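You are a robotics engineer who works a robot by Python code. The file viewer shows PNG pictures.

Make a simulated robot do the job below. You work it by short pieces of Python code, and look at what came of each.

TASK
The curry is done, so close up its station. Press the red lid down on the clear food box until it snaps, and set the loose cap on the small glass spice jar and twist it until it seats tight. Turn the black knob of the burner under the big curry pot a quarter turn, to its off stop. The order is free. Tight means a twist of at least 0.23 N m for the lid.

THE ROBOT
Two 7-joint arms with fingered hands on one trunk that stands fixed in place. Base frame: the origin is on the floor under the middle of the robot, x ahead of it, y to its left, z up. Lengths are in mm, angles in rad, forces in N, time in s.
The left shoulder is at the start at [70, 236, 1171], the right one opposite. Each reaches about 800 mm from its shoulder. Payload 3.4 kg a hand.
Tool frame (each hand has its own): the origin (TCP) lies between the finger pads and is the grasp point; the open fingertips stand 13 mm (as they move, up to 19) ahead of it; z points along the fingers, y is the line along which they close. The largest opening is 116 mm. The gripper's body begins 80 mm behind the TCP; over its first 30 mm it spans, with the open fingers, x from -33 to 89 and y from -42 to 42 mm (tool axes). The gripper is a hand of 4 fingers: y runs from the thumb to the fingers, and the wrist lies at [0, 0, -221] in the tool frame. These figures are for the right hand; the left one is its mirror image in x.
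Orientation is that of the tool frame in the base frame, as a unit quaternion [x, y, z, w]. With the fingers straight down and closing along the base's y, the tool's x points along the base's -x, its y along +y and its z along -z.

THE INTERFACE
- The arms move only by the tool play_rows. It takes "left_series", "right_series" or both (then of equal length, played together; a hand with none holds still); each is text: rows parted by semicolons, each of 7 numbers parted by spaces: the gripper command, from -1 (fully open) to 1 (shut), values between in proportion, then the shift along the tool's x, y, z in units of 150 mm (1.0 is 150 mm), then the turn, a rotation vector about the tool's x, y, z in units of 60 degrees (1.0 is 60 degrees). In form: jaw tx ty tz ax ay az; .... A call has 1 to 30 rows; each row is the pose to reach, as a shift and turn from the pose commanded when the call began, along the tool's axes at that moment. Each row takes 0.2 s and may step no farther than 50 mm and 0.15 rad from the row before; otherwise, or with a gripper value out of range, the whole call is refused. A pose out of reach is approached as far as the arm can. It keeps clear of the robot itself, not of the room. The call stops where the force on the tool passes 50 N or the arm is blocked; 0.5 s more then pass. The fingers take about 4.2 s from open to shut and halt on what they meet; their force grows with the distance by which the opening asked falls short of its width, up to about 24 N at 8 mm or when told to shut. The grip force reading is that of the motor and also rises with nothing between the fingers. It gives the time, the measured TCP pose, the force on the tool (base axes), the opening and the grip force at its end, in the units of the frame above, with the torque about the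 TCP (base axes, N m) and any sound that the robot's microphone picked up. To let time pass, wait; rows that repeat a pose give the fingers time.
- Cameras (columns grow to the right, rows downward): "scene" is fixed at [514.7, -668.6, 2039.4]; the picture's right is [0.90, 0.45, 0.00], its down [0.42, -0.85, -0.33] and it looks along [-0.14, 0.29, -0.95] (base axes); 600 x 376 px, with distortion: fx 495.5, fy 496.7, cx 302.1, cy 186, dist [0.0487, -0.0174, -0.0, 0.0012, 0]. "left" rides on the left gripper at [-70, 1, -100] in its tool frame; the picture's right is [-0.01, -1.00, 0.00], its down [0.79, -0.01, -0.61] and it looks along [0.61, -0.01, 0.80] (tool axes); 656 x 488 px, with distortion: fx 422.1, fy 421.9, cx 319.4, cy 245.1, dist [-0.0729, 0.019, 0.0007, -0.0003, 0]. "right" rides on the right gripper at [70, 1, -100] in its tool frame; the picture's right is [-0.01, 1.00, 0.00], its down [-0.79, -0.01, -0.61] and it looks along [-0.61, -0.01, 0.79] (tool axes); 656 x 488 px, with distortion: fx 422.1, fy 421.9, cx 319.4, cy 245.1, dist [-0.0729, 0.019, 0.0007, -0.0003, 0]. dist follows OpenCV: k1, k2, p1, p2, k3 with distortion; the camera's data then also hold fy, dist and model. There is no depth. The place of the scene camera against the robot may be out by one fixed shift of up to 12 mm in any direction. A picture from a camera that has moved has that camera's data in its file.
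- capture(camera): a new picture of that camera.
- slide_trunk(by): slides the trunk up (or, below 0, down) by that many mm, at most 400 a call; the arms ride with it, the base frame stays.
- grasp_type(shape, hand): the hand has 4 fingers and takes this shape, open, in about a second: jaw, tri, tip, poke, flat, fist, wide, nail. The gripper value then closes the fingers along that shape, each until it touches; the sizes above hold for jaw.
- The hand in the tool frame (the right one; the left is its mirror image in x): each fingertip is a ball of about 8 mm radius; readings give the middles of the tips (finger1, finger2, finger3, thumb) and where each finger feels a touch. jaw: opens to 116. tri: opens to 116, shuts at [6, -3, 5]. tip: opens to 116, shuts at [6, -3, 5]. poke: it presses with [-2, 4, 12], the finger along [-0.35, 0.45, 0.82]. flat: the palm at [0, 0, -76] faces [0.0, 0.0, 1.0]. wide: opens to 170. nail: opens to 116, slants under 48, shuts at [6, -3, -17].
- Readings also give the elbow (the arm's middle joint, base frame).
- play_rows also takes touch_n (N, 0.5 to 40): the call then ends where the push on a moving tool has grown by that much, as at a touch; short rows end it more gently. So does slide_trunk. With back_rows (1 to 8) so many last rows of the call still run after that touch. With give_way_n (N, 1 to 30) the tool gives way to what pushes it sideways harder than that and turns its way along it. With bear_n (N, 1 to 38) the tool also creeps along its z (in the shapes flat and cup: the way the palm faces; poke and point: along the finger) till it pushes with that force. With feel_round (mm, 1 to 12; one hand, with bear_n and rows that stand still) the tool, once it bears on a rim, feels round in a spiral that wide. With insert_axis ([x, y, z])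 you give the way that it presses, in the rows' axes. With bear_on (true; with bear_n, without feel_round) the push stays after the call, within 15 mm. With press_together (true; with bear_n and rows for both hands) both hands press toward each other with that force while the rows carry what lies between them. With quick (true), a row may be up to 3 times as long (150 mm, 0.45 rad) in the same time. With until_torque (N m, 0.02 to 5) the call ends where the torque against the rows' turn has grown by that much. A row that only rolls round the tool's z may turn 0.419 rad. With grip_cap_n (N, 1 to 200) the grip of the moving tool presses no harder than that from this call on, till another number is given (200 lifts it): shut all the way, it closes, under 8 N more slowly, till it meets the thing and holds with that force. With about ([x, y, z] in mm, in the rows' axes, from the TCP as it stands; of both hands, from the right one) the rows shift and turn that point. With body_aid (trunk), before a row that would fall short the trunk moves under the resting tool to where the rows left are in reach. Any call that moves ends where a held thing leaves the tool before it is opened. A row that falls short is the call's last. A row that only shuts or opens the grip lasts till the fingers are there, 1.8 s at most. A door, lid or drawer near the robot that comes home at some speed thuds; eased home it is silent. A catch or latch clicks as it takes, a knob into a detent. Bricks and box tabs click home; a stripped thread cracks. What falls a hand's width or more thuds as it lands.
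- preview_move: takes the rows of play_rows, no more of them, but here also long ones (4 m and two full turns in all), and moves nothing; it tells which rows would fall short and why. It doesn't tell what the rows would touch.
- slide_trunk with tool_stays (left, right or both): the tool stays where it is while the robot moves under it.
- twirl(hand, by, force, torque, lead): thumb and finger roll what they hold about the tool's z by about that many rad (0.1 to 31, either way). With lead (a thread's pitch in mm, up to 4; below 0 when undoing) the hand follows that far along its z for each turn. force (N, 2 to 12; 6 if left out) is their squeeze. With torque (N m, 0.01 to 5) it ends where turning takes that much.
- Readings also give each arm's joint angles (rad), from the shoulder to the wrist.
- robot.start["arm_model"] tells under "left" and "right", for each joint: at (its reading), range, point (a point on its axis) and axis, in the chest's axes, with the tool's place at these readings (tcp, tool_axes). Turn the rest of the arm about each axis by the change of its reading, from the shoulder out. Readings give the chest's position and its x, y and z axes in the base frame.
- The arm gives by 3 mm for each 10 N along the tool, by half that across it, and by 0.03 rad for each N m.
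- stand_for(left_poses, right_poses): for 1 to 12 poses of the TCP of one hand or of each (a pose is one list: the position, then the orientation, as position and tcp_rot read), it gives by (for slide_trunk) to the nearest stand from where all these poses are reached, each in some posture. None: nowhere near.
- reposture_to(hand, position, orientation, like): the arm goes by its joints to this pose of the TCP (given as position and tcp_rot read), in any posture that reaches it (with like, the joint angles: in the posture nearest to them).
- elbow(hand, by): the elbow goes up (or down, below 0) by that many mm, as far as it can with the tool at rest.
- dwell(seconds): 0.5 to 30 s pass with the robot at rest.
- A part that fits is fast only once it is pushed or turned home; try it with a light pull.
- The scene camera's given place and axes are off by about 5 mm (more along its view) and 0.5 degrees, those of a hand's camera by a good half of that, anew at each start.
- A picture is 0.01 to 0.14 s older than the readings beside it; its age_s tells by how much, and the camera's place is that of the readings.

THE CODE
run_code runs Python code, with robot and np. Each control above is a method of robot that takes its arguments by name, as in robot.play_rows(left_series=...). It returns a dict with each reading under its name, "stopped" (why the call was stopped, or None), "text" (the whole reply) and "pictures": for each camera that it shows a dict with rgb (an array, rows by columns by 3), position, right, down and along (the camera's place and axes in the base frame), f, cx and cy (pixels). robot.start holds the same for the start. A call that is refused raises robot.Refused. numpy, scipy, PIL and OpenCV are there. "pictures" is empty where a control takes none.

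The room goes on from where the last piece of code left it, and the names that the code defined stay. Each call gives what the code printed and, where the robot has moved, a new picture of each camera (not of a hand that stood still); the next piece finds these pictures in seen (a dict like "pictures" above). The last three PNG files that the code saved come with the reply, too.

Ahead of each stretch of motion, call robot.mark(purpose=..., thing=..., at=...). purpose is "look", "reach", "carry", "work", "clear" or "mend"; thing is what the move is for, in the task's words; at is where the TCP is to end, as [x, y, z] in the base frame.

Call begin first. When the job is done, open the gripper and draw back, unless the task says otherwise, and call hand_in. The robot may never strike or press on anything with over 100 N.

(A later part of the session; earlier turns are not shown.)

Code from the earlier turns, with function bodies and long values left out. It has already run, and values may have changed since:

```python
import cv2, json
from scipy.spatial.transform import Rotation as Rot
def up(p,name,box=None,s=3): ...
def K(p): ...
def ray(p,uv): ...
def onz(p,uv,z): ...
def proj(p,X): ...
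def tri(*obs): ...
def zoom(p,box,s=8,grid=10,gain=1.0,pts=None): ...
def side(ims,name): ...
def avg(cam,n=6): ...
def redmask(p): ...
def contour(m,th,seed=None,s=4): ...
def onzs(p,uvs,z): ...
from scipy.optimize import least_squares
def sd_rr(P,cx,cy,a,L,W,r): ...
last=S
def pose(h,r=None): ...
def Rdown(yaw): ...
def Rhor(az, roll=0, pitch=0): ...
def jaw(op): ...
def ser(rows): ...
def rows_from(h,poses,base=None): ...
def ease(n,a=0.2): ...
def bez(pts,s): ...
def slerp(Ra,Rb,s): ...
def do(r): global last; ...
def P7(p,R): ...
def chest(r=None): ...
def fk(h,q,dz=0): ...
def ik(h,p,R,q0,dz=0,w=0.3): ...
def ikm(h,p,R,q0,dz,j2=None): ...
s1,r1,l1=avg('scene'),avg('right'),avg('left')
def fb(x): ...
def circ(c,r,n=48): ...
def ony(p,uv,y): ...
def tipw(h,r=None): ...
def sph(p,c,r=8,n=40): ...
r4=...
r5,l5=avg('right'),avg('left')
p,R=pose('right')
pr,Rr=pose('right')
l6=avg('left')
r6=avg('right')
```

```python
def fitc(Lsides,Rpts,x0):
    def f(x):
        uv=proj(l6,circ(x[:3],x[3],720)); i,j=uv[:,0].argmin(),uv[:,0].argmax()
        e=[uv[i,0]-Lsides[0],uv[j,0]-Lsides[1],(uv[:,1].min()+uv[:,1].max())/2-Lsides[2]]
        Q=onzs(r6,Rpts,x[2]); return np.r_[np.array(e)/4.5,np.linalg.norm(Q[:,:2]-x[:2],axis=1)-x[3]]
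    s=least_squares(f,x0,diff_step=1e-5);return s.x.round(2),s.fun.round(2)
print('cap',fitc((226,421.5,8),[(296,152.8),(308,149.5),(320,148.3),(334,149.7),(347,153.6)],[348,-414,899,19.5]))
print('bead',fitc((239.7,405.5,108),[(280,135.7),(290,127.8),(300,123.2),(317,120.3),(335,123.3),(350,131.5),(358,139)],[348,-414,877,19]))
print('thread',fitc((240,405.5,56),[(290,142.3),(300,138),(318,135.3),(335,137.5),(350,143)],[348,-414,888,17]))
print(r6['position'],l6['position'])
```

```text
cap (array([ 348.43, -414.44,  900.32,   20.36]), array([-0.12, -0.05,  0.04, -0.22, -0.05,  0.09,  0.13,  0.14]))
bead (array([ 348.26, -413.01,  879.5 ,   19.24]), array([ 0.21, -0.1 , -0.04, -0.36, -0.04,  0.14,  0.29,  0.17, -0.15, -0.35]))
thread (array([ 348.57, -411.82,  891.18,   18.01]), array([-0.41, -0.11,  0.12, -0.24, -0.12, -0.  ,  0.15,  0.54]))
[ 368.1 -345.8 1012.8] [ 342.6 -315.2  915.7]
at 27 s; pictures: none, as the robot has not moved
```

```python
pr,Rr=pose('right')
robot.mark(purpose='carry',thing='loose cap',at=[348.5,-411.7,904])
r=do(robot.play_rows(right_series=rows_from('right',[(1,pr+[0,y,0],Rr) for y in (.5,1,1.5,2,2,2)]),bear_n=4))
l6=avg('left');r6=avg('right');side([zoom(l6,(200,0,450,170),4,gain=1.6,grid=10),zoom(r6,(265,100,375,190),8)],'a.png')
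```

```text
time_s: 28.7
left_position: [348.5, -413.0, 843.2]
left_tcp_rot: [0.49, 0.522, -0.476, 0.511]
left_wrist_force: [-0.6, 0.2, 0.7]
left_mean force: [0.16, 0.4, 0.89]
left_ft_torque: [-0.09, -0.03, 0.02]
left_opening: 36.5
left_finger_force: 24.2
left_shape: jaw
left_fingertips: [[-18.7, 25.3, 4.4], [19.2, 23.9, 3.6], [19.3, -25.4, 4.1], [-19.2, -24.7, 4.5]]
left_touch: [[-18.6, 20.5, 1.5], [18.9, 20.9, 3.2], [19.2, -21.4, 4.1], [-18.6, -19.8, 3.6]]
left_joint angles: [1.405, -0.356, -1.497, 1.26, -2.552, 0.145, -0.785]
left_elbow: [310.9, 113.0, 831.4]
right_position: [347.2, -412.7, 912.4]
right_tcp_rot: [0.795, 0.607, 0.0, 0.0]
right_wrist_force: [0.0, -0.1, 4.7]
right_mean force: [0.56, -0.85, 4.41]
right_ft_torque: [0.04, -0.03, 0.02]
right_opening: 19.9
right_finger_force: 24.1
right_shape: jaw
right_fingertips: [[18.8, 15.1, 3.0], [-18.4, 14.3, 3.1], [-18.8, -15.0, 2.8], [19.7, -13.9, 3.3]]
right_touch: [[14.2, 12.6, 3.1], [-15.0, 12.4, 3.5], [-14.2, -11.9, 2.7], [16.5, -11.0, 2.6]]
right_joint angles: [0.19, 2.115, 0.265, 1.723, -0.935, 1.897, -2.594]
right_elbow: [68.3, -466.0, 1023.7]
right joints allow a turn about the tool's z of: [5.76, -0.349]
trunk travel left (down, up): [-378.0, 562.0]
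chest position: [1.5, -1.0, 872.1]
chest axes: [[1.0, 0.0, -0.0016], [0.0, 1.0, 0.002], [0.0016, -0.002, 1.0]]
at 29 s; pictures: scene, a.png
```

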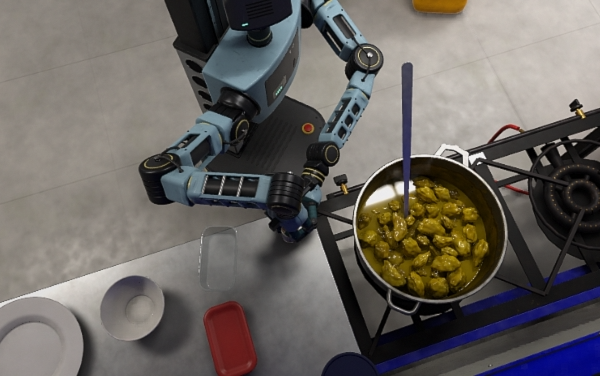

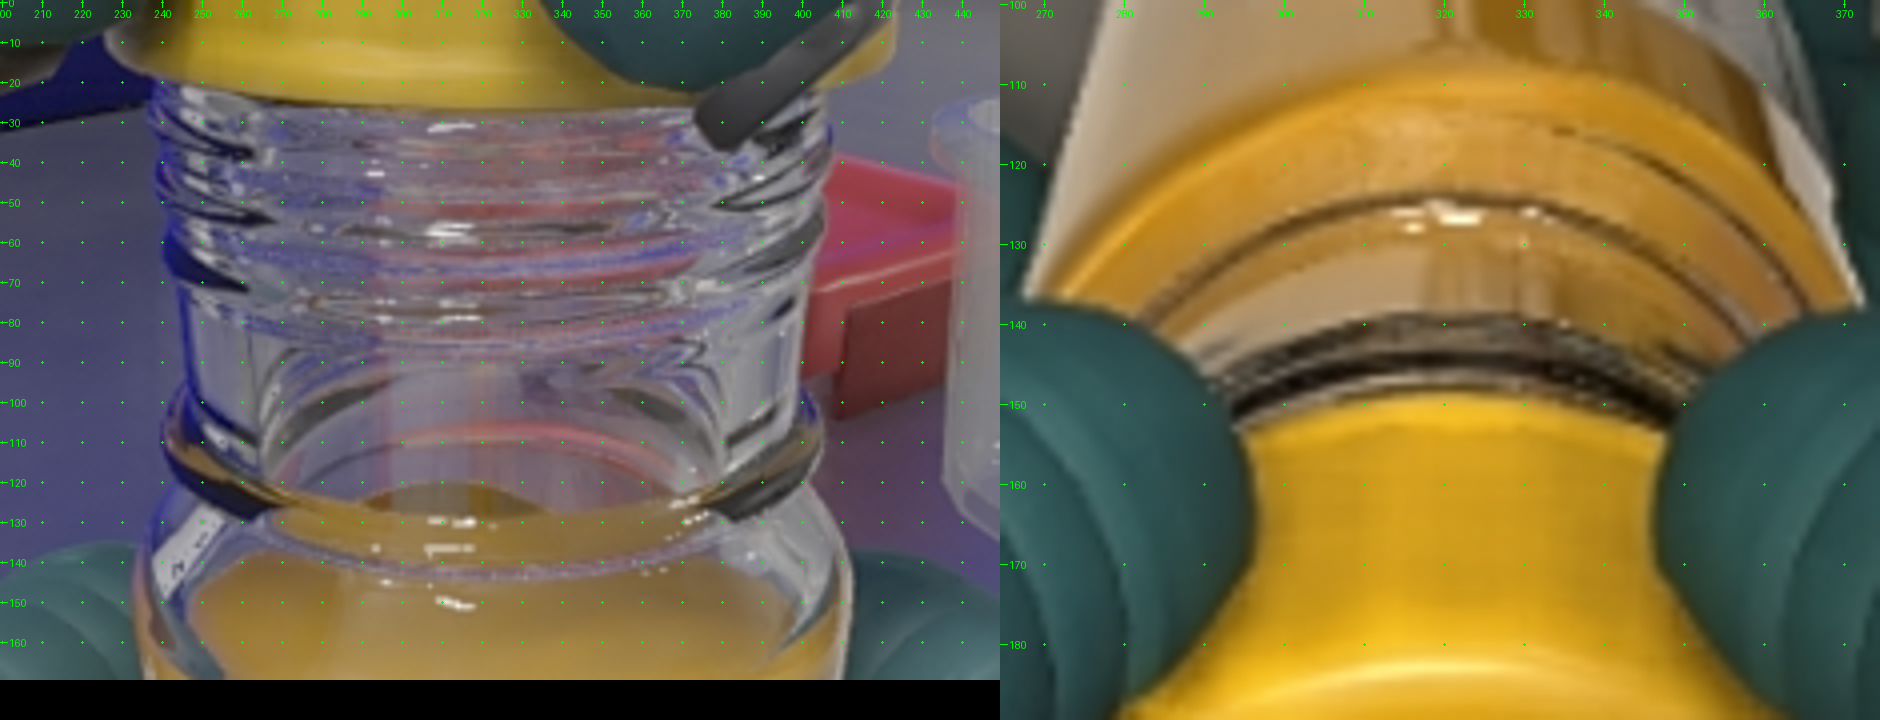

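```python
robot.mark(purpose='carry',thing='loose cap',at=[348,-412,904])
r=do(robot.play_rows(right_series=ser([[1,0,0,0,0,0,0]]*3),bear_n=8,feel_round=3))
l6=avg('left');r6=avg('right');side([zoom(l6,(200,0,450,170),4,gain=1.6,grid=10),zoom(r6,(265,100,375,190),8)],'a.png')
```

```text
time_s: 32.1
left_position: [348.6, -413.2, 842.9]
left_tcp_rot: [0.491, 0.525, -0.474, 0.509]
left_wrist_force: [0.1, 0.6, -0.3]
left_mean force: [0.54, -0.5, 0.47]
left_ft_torque: [-0.01, 0.02, -0.03]
left_opening: 36.9
left_finger_force: 24.1
left_shape: jaw
left_fingertips: [[-18.7, 25.3, 4.4], [19.2, 23.9, 3.6], [19.3, -25.4, 4.1], [-19.2, -24.7, 4.5]]
left_touch: [[-18.5, 20.5, 2.5], [19.1, 21.5, 3.5], [19.1, -20.8, 4.3], [-19.3, -20.7, 3.1]]
left_joint angles: [1.41, -0.356, -1.501, 1.26, -2.546, 0.145, -0.784]
left_elbow: [311.3, 113.9, 832.8]
right_position: [347.7, -410.9, 901.0]
right_tcp_rot: [0.792, 0.61, -0.014, 0.002]
right_wrist_force: [-0.3, 1.7, 0.3]
right_mean force: [-0.14, -0.18, 4.03]
right_ft_torque: [0.03, -0.02, -0.04]
right_opening: 19.8
right_finger_force: 23.7
right_shape: jaw
right_fingertips: [[18.8, 15.1, 3.0], [-18.9, 14.1, 3.3], [-18.8, -15.0, 2.8], [19.1, -15.4, 3.5]]
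right_touch: [[14.0, 12.4, 3.0], [-15.0, 10.5, 3.0], [-15.3, -12.4, 3.3], [14.9, -12.2, 2.2]]
right_joint angles: [0.178, 2.11, 0.258, 1.751, -0.951, 1.89, -2.59]
right_elbow: [70.8, -466.8, 1022.0]
right joints allow a turn about the tool's z of: [5.76, -0.349]
the right tool went since the first touch: [0.5, 0.4, -11.2]
trunk travel left (down, up): [-378.0, 562.0]
chest position: [1.8, -1.1, 872.0]
chest axes: [[1.0, 0.0, -0.0019], [0.0, 1.0, 0.0021], [0.0019, -0.0021, 1.0]]
stopped in row 3 (right hand): it sank and bears again, or is held from two sides; the commanded pose is now the measured one
at 32 s; pictures: scene, right, a.png
```

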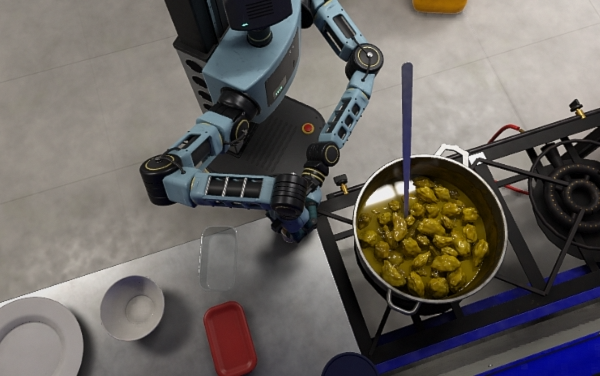

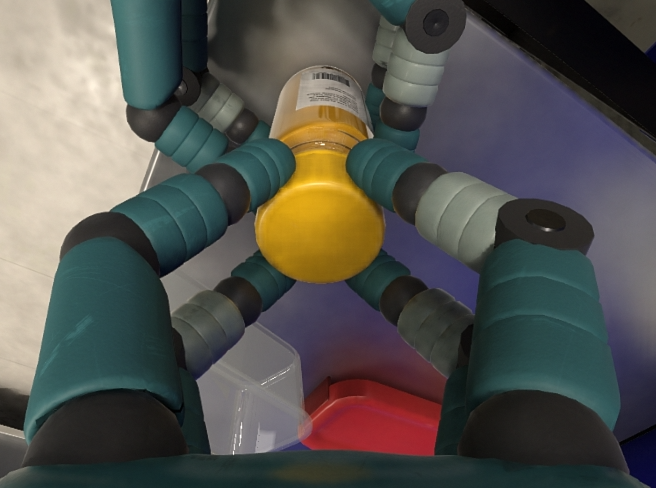

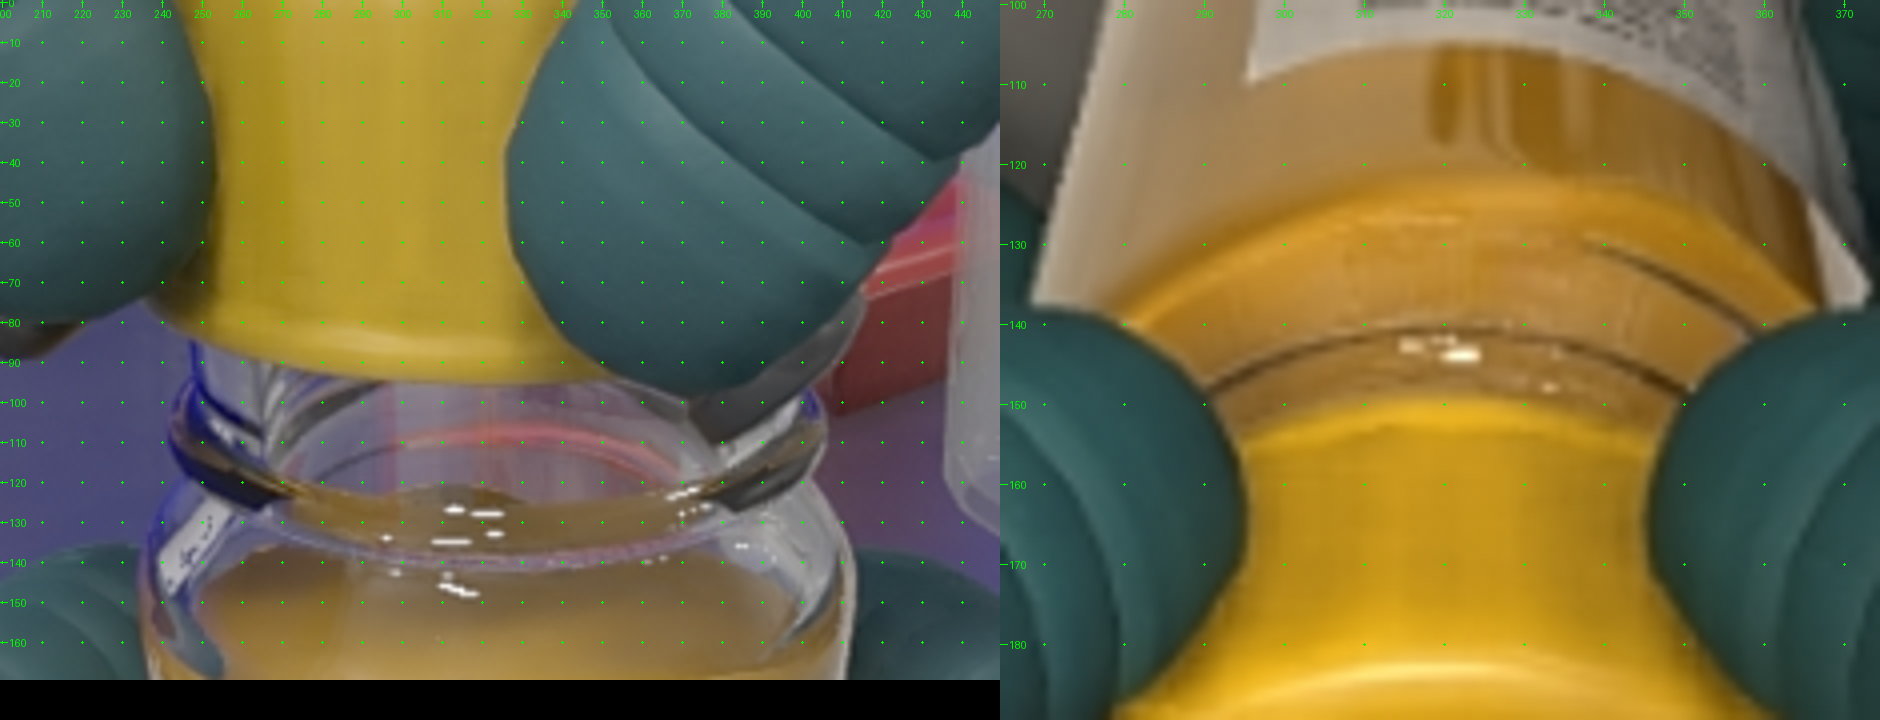

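```python
pr,Rr=pose('right')
print(Rr.apply([0,0,1]))
angs=np.r_[0.08,0.2,0.2+0.2*np.arange(1,20)]
Rr_=[(1,pr,slerp(Rr,Rdown(255),min(1,(i+1)/2))*Rot.from_rotvec([0,0,a])) for i,a in enumerate(angs)]
robot.mark(purpose='work',thing='cap on the spice jar',at=[348,-411,898])
r=do(robot.play_rows(right_series=rows_from('right',Rr_),bear_n=4,until_torque=0.15))
l7=avg('left');zoom(l7,(170,0,480,390),2.5,gain=1.6,grid=20).save('a.png')
```

```text
[-0.01974461 -0.02025683 -0.99959983]
time_s: 37.2
left_position: [348.4, -413.2, 842.8]
left_tcp_rot: [0.491, 0.525, -0.473, 0.509]
left_wrist_force: [0.4, -0.1, 0.4]
left_ft_torque: [0.06, -0.04, -0.08]
left_opening: 36.9
left_finger_force: 24.3
left_shape: jaw
left_fingertips: [[-18.7, 25.3, 4.4], [19.2, 23.9, 3.6], [19.3, -25.4, 4.1], [-19.2, -24.7, 4.5]]
left_touch: [[-19.3, 20.5, 2.6], [19.7, 20.9, 3.4], [18.9, -20.9, 4.1], [-19.5, -20.2, 3.5]]
left_joint angles: [1.414, -0.358, -1.504, 1.258, -2.545, 0.143, -0.784]
left_elbow: [311.3, 113.9, 832.8]
right_position: [347.7, -411.0, 898.6]
right_tcp_rot: [-0.222, 0.975, 0.001, 0.001]
right_wrist_force: [-1.2, 0.5, 2.2]
right_ft_torque: [-0.03, 0.05, 0.01]
right_opening: 19.8
right_finger_force: 24.5
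right_shape: jaw
right_fingertips: [[18.8, 15.1, 3.0], [-18.9, 14.9, 3.3], [-18.8, -15.0, 2.8], [19.3, -14.4, 3.5]]
right_touch: [[15.8, 11.9, 2.5], [-15.1, 11.0, 2.5], [-15.2, -11.5, 3.2], [15.1, -12.1, 4.2]]
right_joint angles: [0.239, 2.583, -0.161, 1.765, -0.578, 1.56, 1.093]
right_elbow: [43.5, -383.0, 1099.8]
right joints allow a turn about the tool's z of: [1.745, -4.363]
trunk travel left (down, up): [-378.0, 562.0]
chest position: [1.6, -0.9, 872.1]
chest axes: [[1.0, 0.0, -0.0017], [0.0, 1.0, 0.0019], [0.0017, -0.0019, 1.0]]
at 37 s; pictures: scene, right, a.png
```

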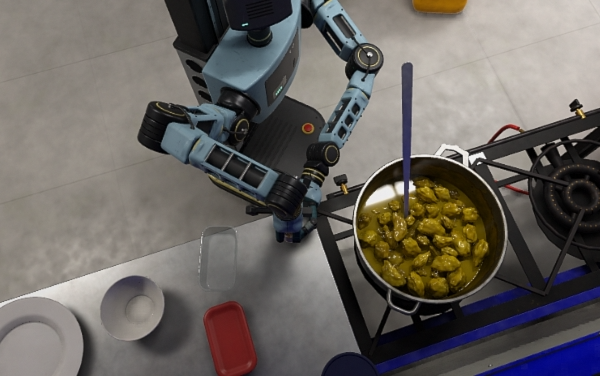

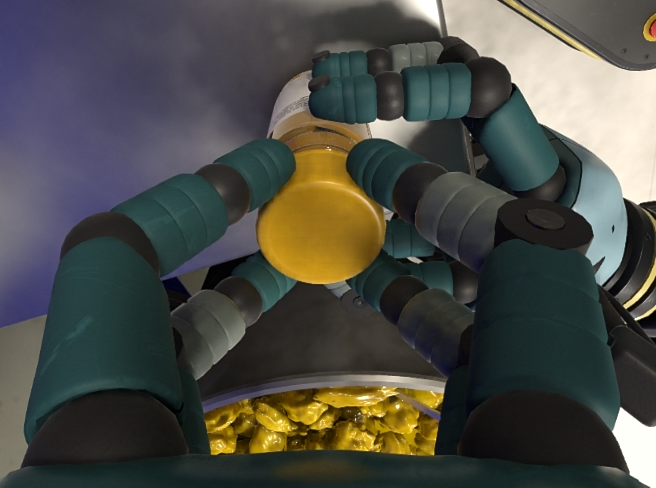

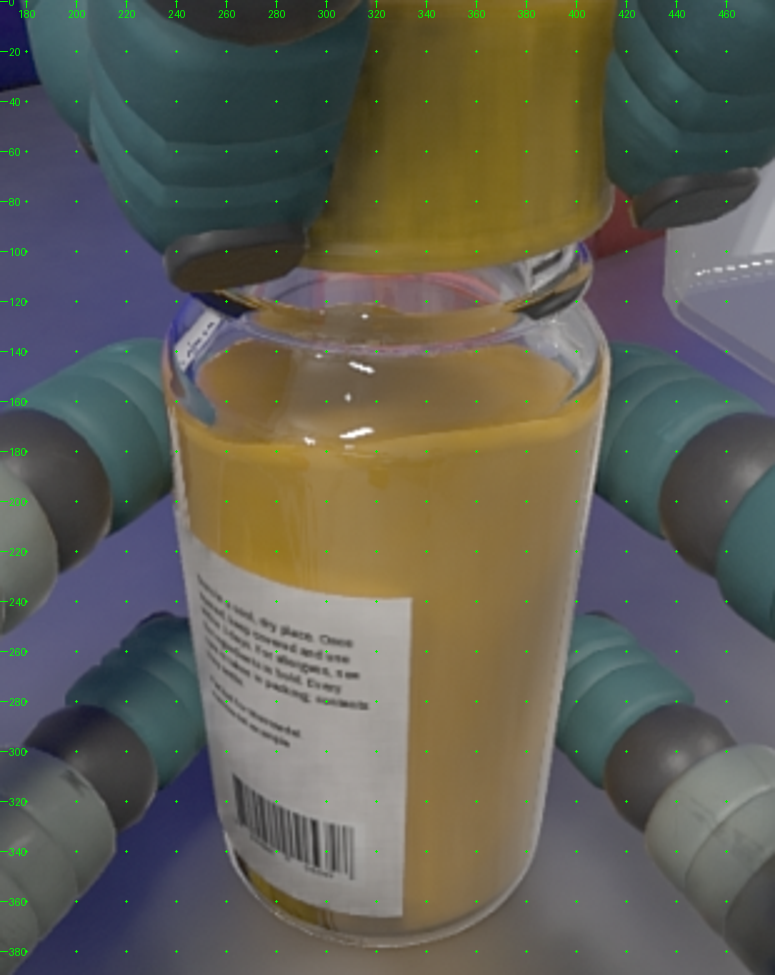

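```python
angs=0.07*np.arange(1,25)
robot.mark(purpose='work',thing='cap on the spice jar',at=[348,-411,897.5])
r=do(robot.play_rows(right_series=ser([[1,0,0,0,0,0,a/(np.pi/3)] for a in angs]),bear_n=4,until_torque=0.32))
l7=avg('left');zoom(l7,(170,0,480,390),2.5,gain=1.6,grid=20).save('a.png')
```

```text
time_s: 40.2
left_position: [348.2, -412.9, 842.8]
left_tcp_rot: [0.496, 0.521, -0.478, 0.504]
left_wrist_force: [1.8, -0.8, 0.3]
left_ft_torque: [0.06, 0.0, -0.21]
left_opening: 36.9
left_finger_force: 23.8
left_shape: jaw
left_fingertips: [[-18.7, 25.3, 4.4], [19.2, 23.9, 3.6], [19.3, -25.4, 4.1], [-19.2, -24.7, 4.5]]
left_touch: [[-19.4, 21.1, 2.1], [18.9, 21.5, 2.4], [19.0, -21.3, 4.3], [-18.7, -19.6, 2.6]]
left_joint angles: [1.447, -0.354, -1.529, 1.25, -2.51, 0.108, -0.771]
left_elbow: [316.2, 113.6, 841.5]
right_position: [347.7, -410.7, 898.4]
right_tcp_rot: [0.088, 0.996, 0.0, -0.003]
right_wrist_force: [-0.5, 1.2, 0.3]
right_ft_torque: [0.03, -0.01, 0.21]
right_opening: 19.8
right_finger_force: 24.1
right_shape: jaw
right_fingertips: [[18.8, 15.1, 3.0], [-18.9, 14.9, 3.3], [-18.8, -15.0, 2.8], [19.3, -14.4, 3.5]]
right_touch: [[14.7, 12.7, 3.0], [-14.9, 11.7, 2.8], [-15.1, -12.6, 3.5], [14.0, -11.9, 4.0]]
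right_joint angles: [0.237, 2.574, -0.15, 1.765, -0.586, 1.567, 1.726]
right_elbow: [45.5, -384.2, 1099.2]
right joints allow a turn about the tool's z of: [1.222, -5.061]
trunk travel left (down, up): [-378.0, 562.0]
chest position: [1.6, -1.1, 872.1]
chest axes: [[1.0, 0.0, -0.0018], [0.0, 1.0, 0.002], [0.0018, -0.002, 1.0]]
stopped in row 10 (right hand): the torque grew by the amount asked; the commanded pose is now the measured one
at 40 s; pictures: scene, right, left, a.png
```

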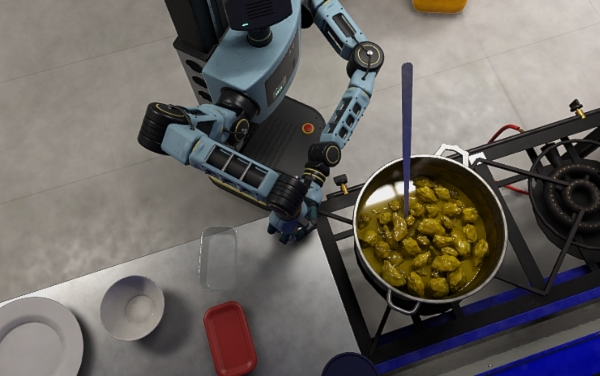

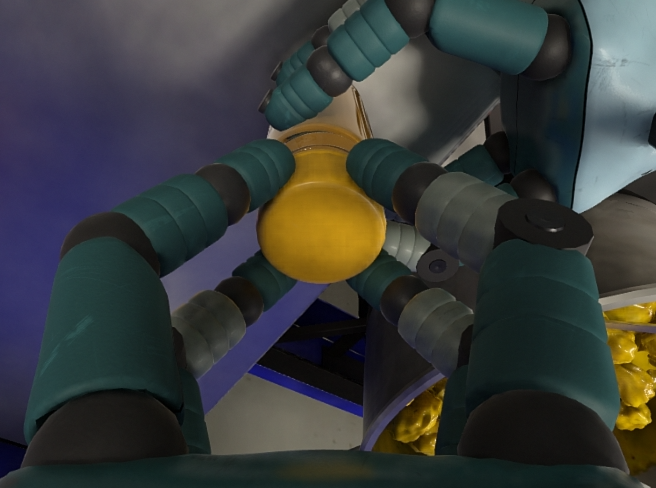

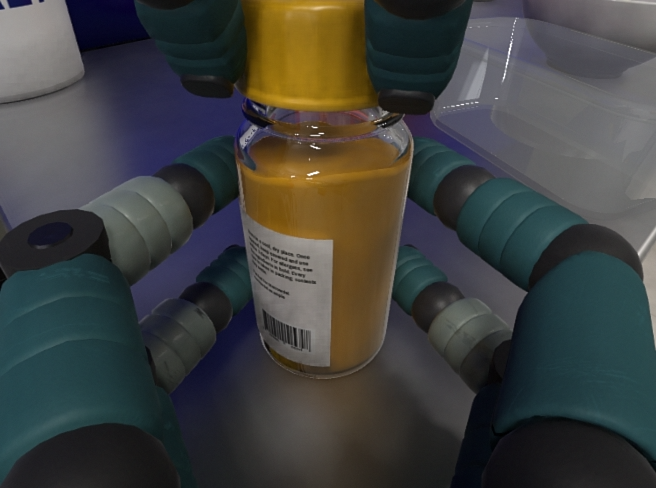

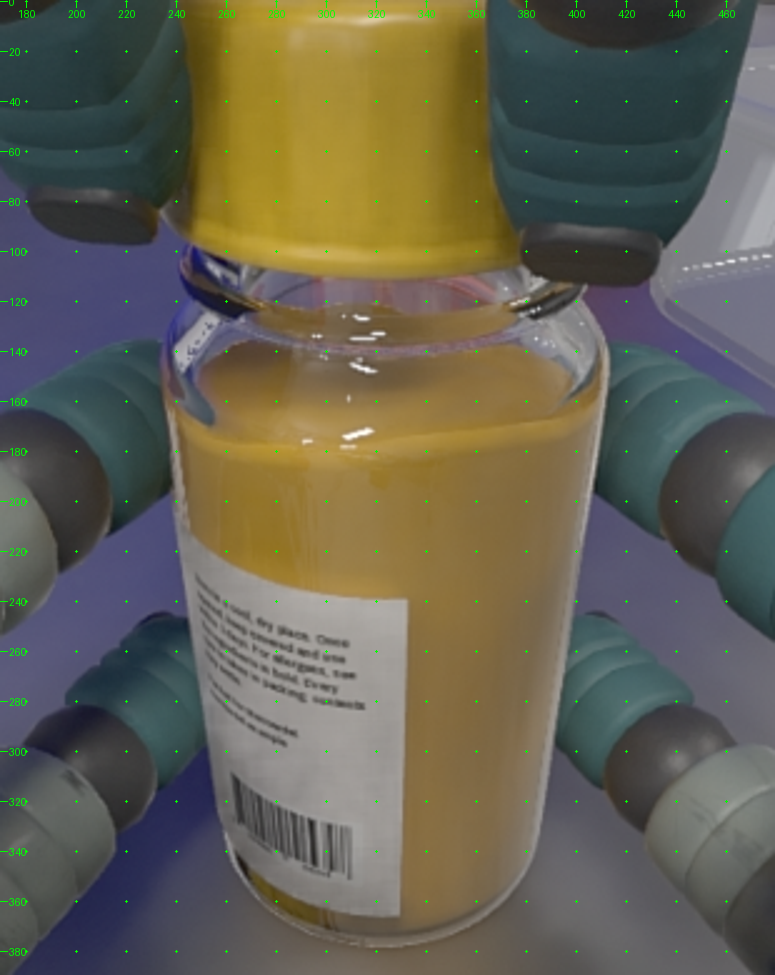

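```python
r=do(robot.play_rows(right_series=ser([[1,0,0,0,0,0,a/(np.pi/3)] for a in (0.015,0.03)])))
```

```text
time_s: 41.3
left_position: [348.2, -412.7, 842.9]
left_tcp_rot: [0.496, 0.521, -0.479, 0.504]
left_wrist_force: [1.2, -0.4, -0.3]
left_ft_torque: [0.02, 0.0, -0.37]
left_opening: 36.1
left_finger_force: 23.9
left_shape: jaw
left_fingertips: [[-18.7, 25.3, 4.4], [19.2, 23.9, 3.6], [19.3, -25.4, 4.1], [-19.2, -24.7, 4.5]]
left_touch: [[-19.2, 21.2, 1.8], [19.3, 21.4, 1.1], [19.5, -20.5, 3.3], [-19.3, -19.6, 3.5]]
left_joint angles: [1.449, -0.353, -1.531, 1.248, -2.508, 0.103, -0.771]
left_elbow: [314.5, 115.1, 839.7]
right_position: [347.6, -410.6, 898.3]
right_tcp_rot: [0.1, 0.995, 0.0, -0.003]
right_wrist_force: [-0.5, 0.3, 2.0]
right_ft_torque: [-0.02, 0.0, 0.36]
right_opening: 19.8
right_finger_force: 23.8
right_shape: jaw
right_fingertips: [[18.8, 15.1, 3.0], [-18.9, 14.9, 3.3], [-18.8, -15.0, 2.8], [17.1, -14.8, 4.3]]
right_touch: [[14.4, 12.3, 3.2], [-15.1, 12.4, 2.7], [-14.7, -11.7, 3.5], [15.4, -11.0, 3.8]]
right_joint angles: [0.244, 2.536, -0.127, 1.765, -0.618, 1.587, 1.778]
right_elbow: [41.7, -396.5, 1092.9]
right joints allow a turn about the tool's z of: [1.222, -5.061]
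trunk travel left (down, up): [-378.0, 562.0]
chest position: [1.6, -1.0, 872.3]
chest axes: [[1.0, 0.0, -0.0017], [0.0, 1.0, 0.002], [0.0017, -0.002, 1.0]]
at 41 s; pictures: scene
```

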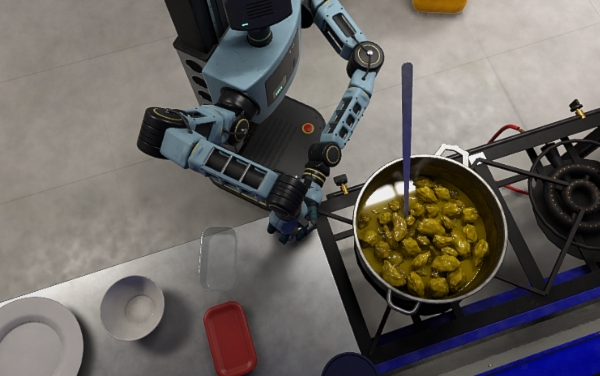

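```python
robot.mark(purpose='clear',thing='spice jar',at=[348,-411,978])
z6=[0]*6
r=robot.play_rows(left_series=ser([[1]+z6,[jaw(72)]+z6]),right_series=ser([[jaw(34)]+z6,[jaw(68)]+z6]))
last={**last,**r}
print(r['left_opening'],r['right_opening'],r.get('left_touch'),r.get('right_touch'),r['stopped'])
if r['left_opening']>62 and r['right_opening']>50:
    r=do(robot.slide_trunk(by=80))
# lid outline fit from r1 (silhouette of a rounded prism)
def rr_pts(cx,cy,a,L,W,r,z,n=10):
    P=[]
    for k,(su,sv) in enumerate(((1,1),(-1,1),(-1,-1),(1,-1))):
        for t in np.linspace(k*np.pi/2,(k+1)*np.pi/2,n): P.append([su*(L/2-r)+r*np.cos(t),sv*(W/2-r)+r*np.sin(t)])
    P=np.array(P); Q=[]
    for a_,b_ in zip(P,np.roll(P,-1,0)):
        m=max(1,int(np.linalg.norm(a_-b_)/5)); Q+=[a_+(b_-a_)*i/m for i in range(m)]
    Q=np.array(Q)@np.array([[np.cos(a),np.sin(a)],[-np.sin(a),np.cos(a)]])+[cx,cy]
    return np.c_[Q,np.full(len(Q),z)]
def sil(p,c,x,z0,z1): return np.min([sd_rr(onzs_f(p,c,z),*x) for z in np.linspace(z0,z1,5)],0)
def onzs_f(p,c,z):
    n=cv2.undistortPoints(np.array(c,float)[:,None,:],K(p),np.array(p['dist'],float))[:,0]
    d=n[:,:1]*p['right']+n[:,1:]*p['down']+p['along'];o=np.array(p['position']);return o+d*((z-o[2])/d[:,2:])
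cr=contour(redmask(r1),0.7,(390,285))[::10]; cr=cr[(cr[:,0]<487)]
f=least_squares(lambda x:sil(r1,cr,x,806,822),[337,-705,-.78,170,98,32],loss='soft_l1');print(f.x.round(3),f.fun.std())
```

```text
72.4 67.7 None None None
time_s: 45.4
left_position: [348.4, -411.9, 920.7]
left_tcp_rot: [0.494, 0.523, -0.476, 0.506]
left_wrist_force: [1.1, 0.9, -0.6]
left_ft_torque: [0.02, 0.0, 0.0]
left_opening: 72.4
left_finger_force: 0.1
left_shape: jaw
left_fingertips: [[-18.3, 44.2, 4.6], [18.6, 43.8, 4.6], [18.9, -44.0, 5.1], [-19.3, -44.3, 5.0]]
left_joint angles: [1.428, -0.356, -1.517, 1.253, -2.522, 0.124, -0.784]
left_elbow: [314.3, 112.8, 915.8]
right_position: [348.7, -411.7, 977.2]
right_tcp_rot: [0.104, 0.995, 0.001, -0.005]
right_wrist_force: [0.7, 0.0, -0.8]
right_ft_torque: [0.01, 0.01, -0.02]
right_opening: 67.7
right_finger_force: 0.1
right_shape: jaw
right_fingertips: [[18.5, 41.5, 2.9], [-19.2, 41.2, 5.3], [-18.9, -42.0, 4.8], [19.7, -42.8, 5.1]]
right_joint angles: [0.241, 2.534, -0.126, 1.765, -0.62, 1.587, 1.789]
right_elbow: [44.4, -392.6, 1173.1]
trunk travel left (down, up): [-458.0, 482.0]
chest position: [1.2, -2.1, 950.7]
chest axes: [[1.0, 0.0, -0.0019], [0.0, 1.0, 0.0022], [0.0019, -0.0022, 1.0]]
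[ 336.034 -706.997   -0.785  168.158   97.405   30.889] 0.34078771785393935
at 45 s; pictures: scene, right, left
```

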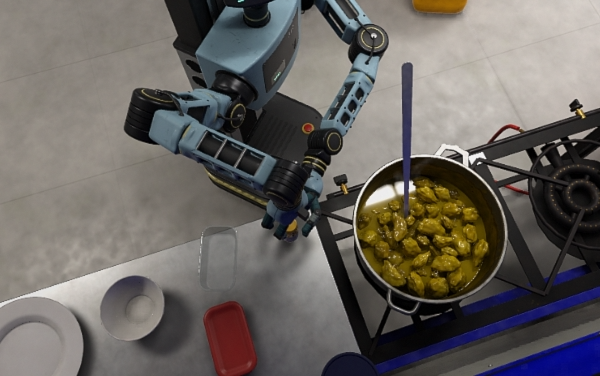

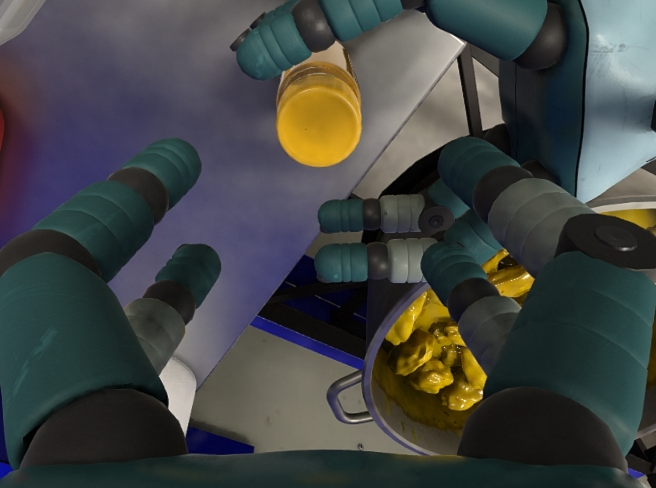

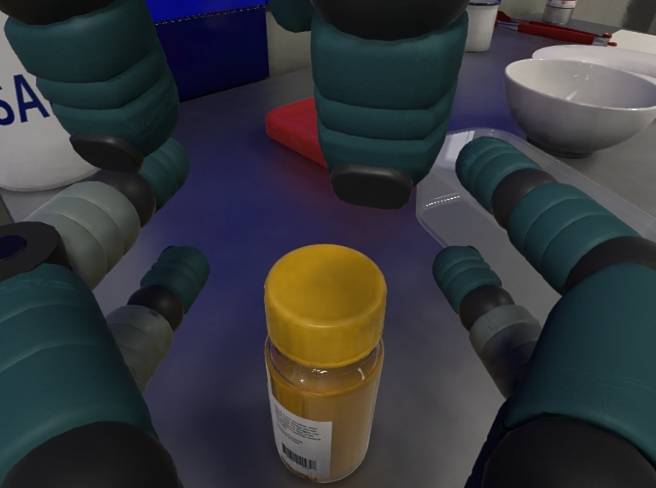

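```python
pl,Rl=pose('left');pr,Rr=pose('right')
tL=(325,-322,885);tR=(336,-707,885)
n=12
L=[(jaw(72+44*s),bez([pl,pl+[-4,55,0],tL],s),slerp(Rl,Rhor(-90,0,3),s)) for s in ease(n,.3)]
Rr_=[(jaw(68+48*s),bez([pr,(350,-620,975),tR],s),slerp(Rr,Rdown(-45),s)) for s in ease(n,.3)]
ls,rs=rows_from('left',L),rows_from('right',Rr_)
pv=robot.preview_move(left_series=ls,right_series=rs)['text'];print(pv)
if 'fall short' not in pv:
    robot.mark(purpose='reach',thing='red lid',at=list(tR))
    r=do(robot.play_rows(left_series=ls,right_series=rs))
    r8,l8=avg('right'),avg('left')
    zoom(l8,(230,0,630,200),4.5,gain=1.6).save('a.png')
```

```text
every row is in reach
left fingertips at the last pose, as now bent (base frame): [[369.0, -329.0, 905.0], [369.0, -327.0, 867.0], [281.0, -327.0, 867.0], [281.0, -329.0, 905.0]]
right fingertips at the last pose, as now bent (base frame): [[352.0, -665.0, 883.0], [379.0, -692.0, 882.0], [320.0, -750.0, 882.0], [293.0, -723.0, 882.0]]
time_s: 48.5
left_position: [323.9, -323.2, 885.6]
left_tcp_rot: [0.51, 0.514, -0.487, 0.489]
left_wrist_force: [0.0, 0.3, 0.3]
left_ft_torque: [0.0, 0.02, 0.02]
left_opening: 116.2
left_finger_force: 0.0
left_shape: jaw
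left_fingertips: [[-18.7, 66.1, 5.1], [18.7, 65.1, 5.3], [19.0, -66.1, 5.1], [-19.8, -65.6, 5.0]]
left_joint angles: [1.258, -0.016, -1.492, 1.709, -2.529, 0.209, -0.918]
left_elbow: [327.1, 202.9, 868.1]
right_position: [337.6, -707.8, 885.7]
right_tcp_rot: [0.382, 0.924, 0.001, 0.004]
right_wrist_force: [-0.2, -0.5, 0.1]
right_ft_torque: [0.02, -0.04, -0.03]
right_opening: 116.0
right_finger_force: 0.1
right_shape: jaw
right_fingertips: [[18.2, 65.7, 4.7], [-18.8, 65.5, 4.5], [-18.9, -66.3, 5.0], [18.9, -66.0, 4.8]]
right_joint angles: [-0.297, 2.077, -0.134, 0.719, -0.911, 1.646, 1.576]
right_elbow: [134.0, -477.8, 1070.8]
left joints allow a turn about the tool's z of: [2.443, -2.094]
right joints allow a turn about the tool's z of: [1.571, -4.538]
trunk travel left (down, up): [-458.0, 482.0]
chest position: [1.4, -2.4, 950.7]
chest axes: [[1.0, 0.0, -0.0021], [0.0, 1.0, 0.0025], [0.0021, -0.0025, 1.0]]
at 49 s; pictures: scene, right, left, a.png
```

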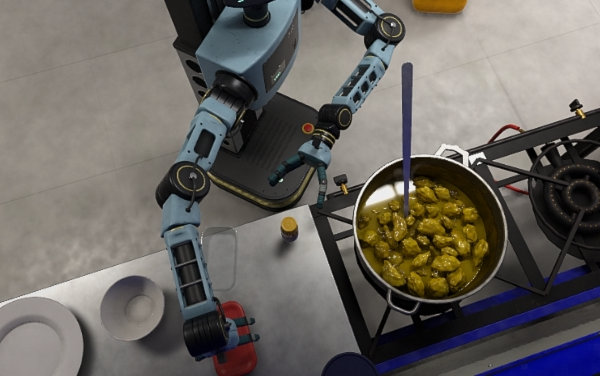

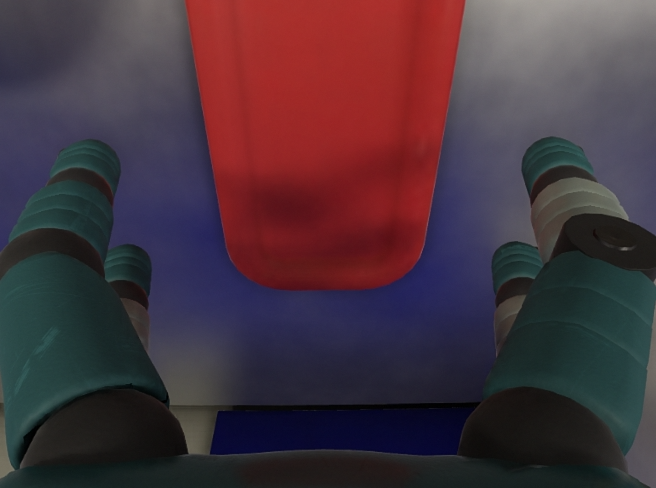

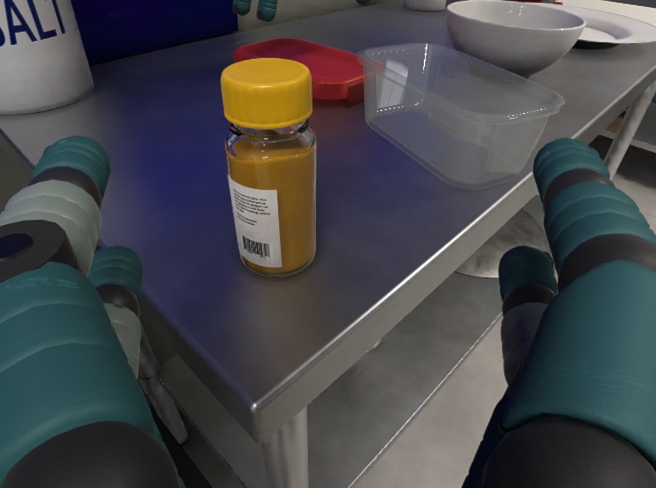

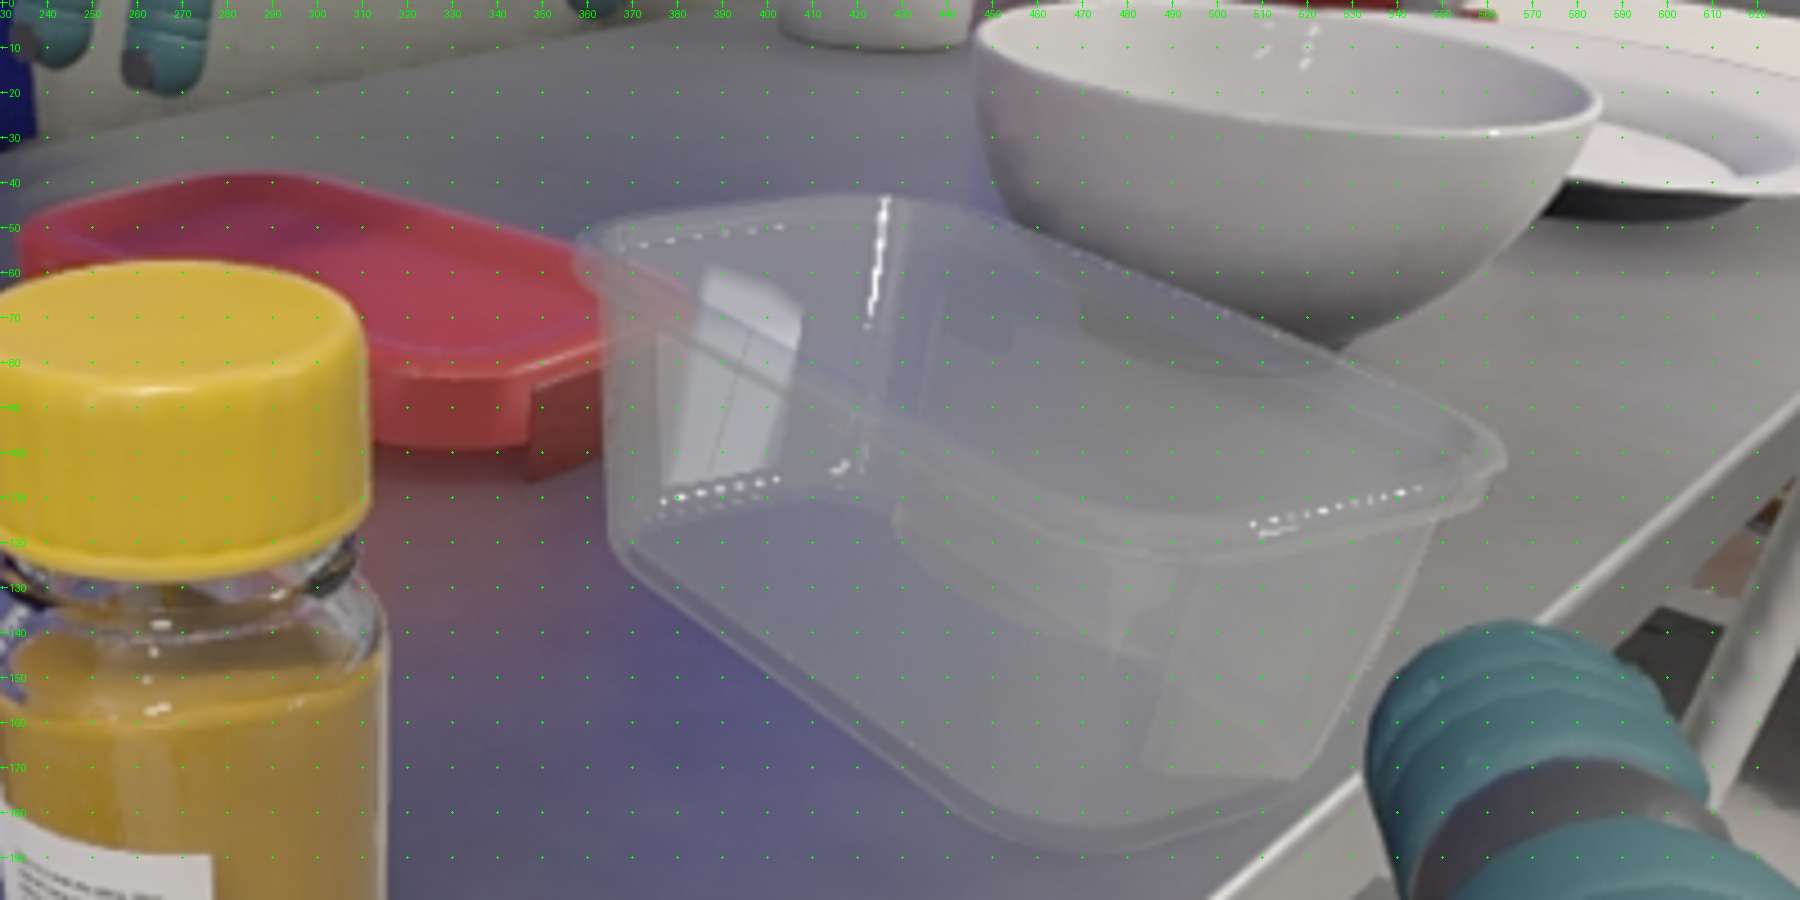

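```python
c8=contour(redmask(r8),0.7,(325,100))[::20]
for z in (819,822,825):
    f=least_squares(lambda x:sd_rr(onzs_f(r8,c8,z),x[0],x[1],x[2],168.2,x[3],x[4]),[337,-705,-.78,98,32],loss='soft_l1');print(z,f.x.round(3),f.fun.std().round(2))
lid=[336.3,-706.5,-0.785,168.2,97.5,31]
box=[224.2,-554.6,-1.115,163.5,94.6,29.5]
pts=np.vstack([proj(l8,rr_pts(*lid,z)) for z in (806,823)]+[proj(l8,rr_pts(*box,856))]+[sph(l8,c) for c in tipw('right')])
zoom(l8,(225,0,580,140),5.4,gain=1.6,pts=pts).save('a.png')
pts=np.vstack([proj(r4,rr_pts(*lid,z)) for z in (806,823)]+[proj(r4,rr_pts(*box,856))])
zoom(r4,(150,230,460,450),5,gain=1.2,pts=pts).save('b.png')
```

```text
819 [ 341.268 -708.895   -0.787   97.823   30.098] 0.1
822 [ 339.213 -706.9     -0.787   96.051   29.553] 0.1
825 [ 337.157 -704.904   -0.787   94.279   29.008] 0.1
at 49 s; pictures: a.png, b.png
```

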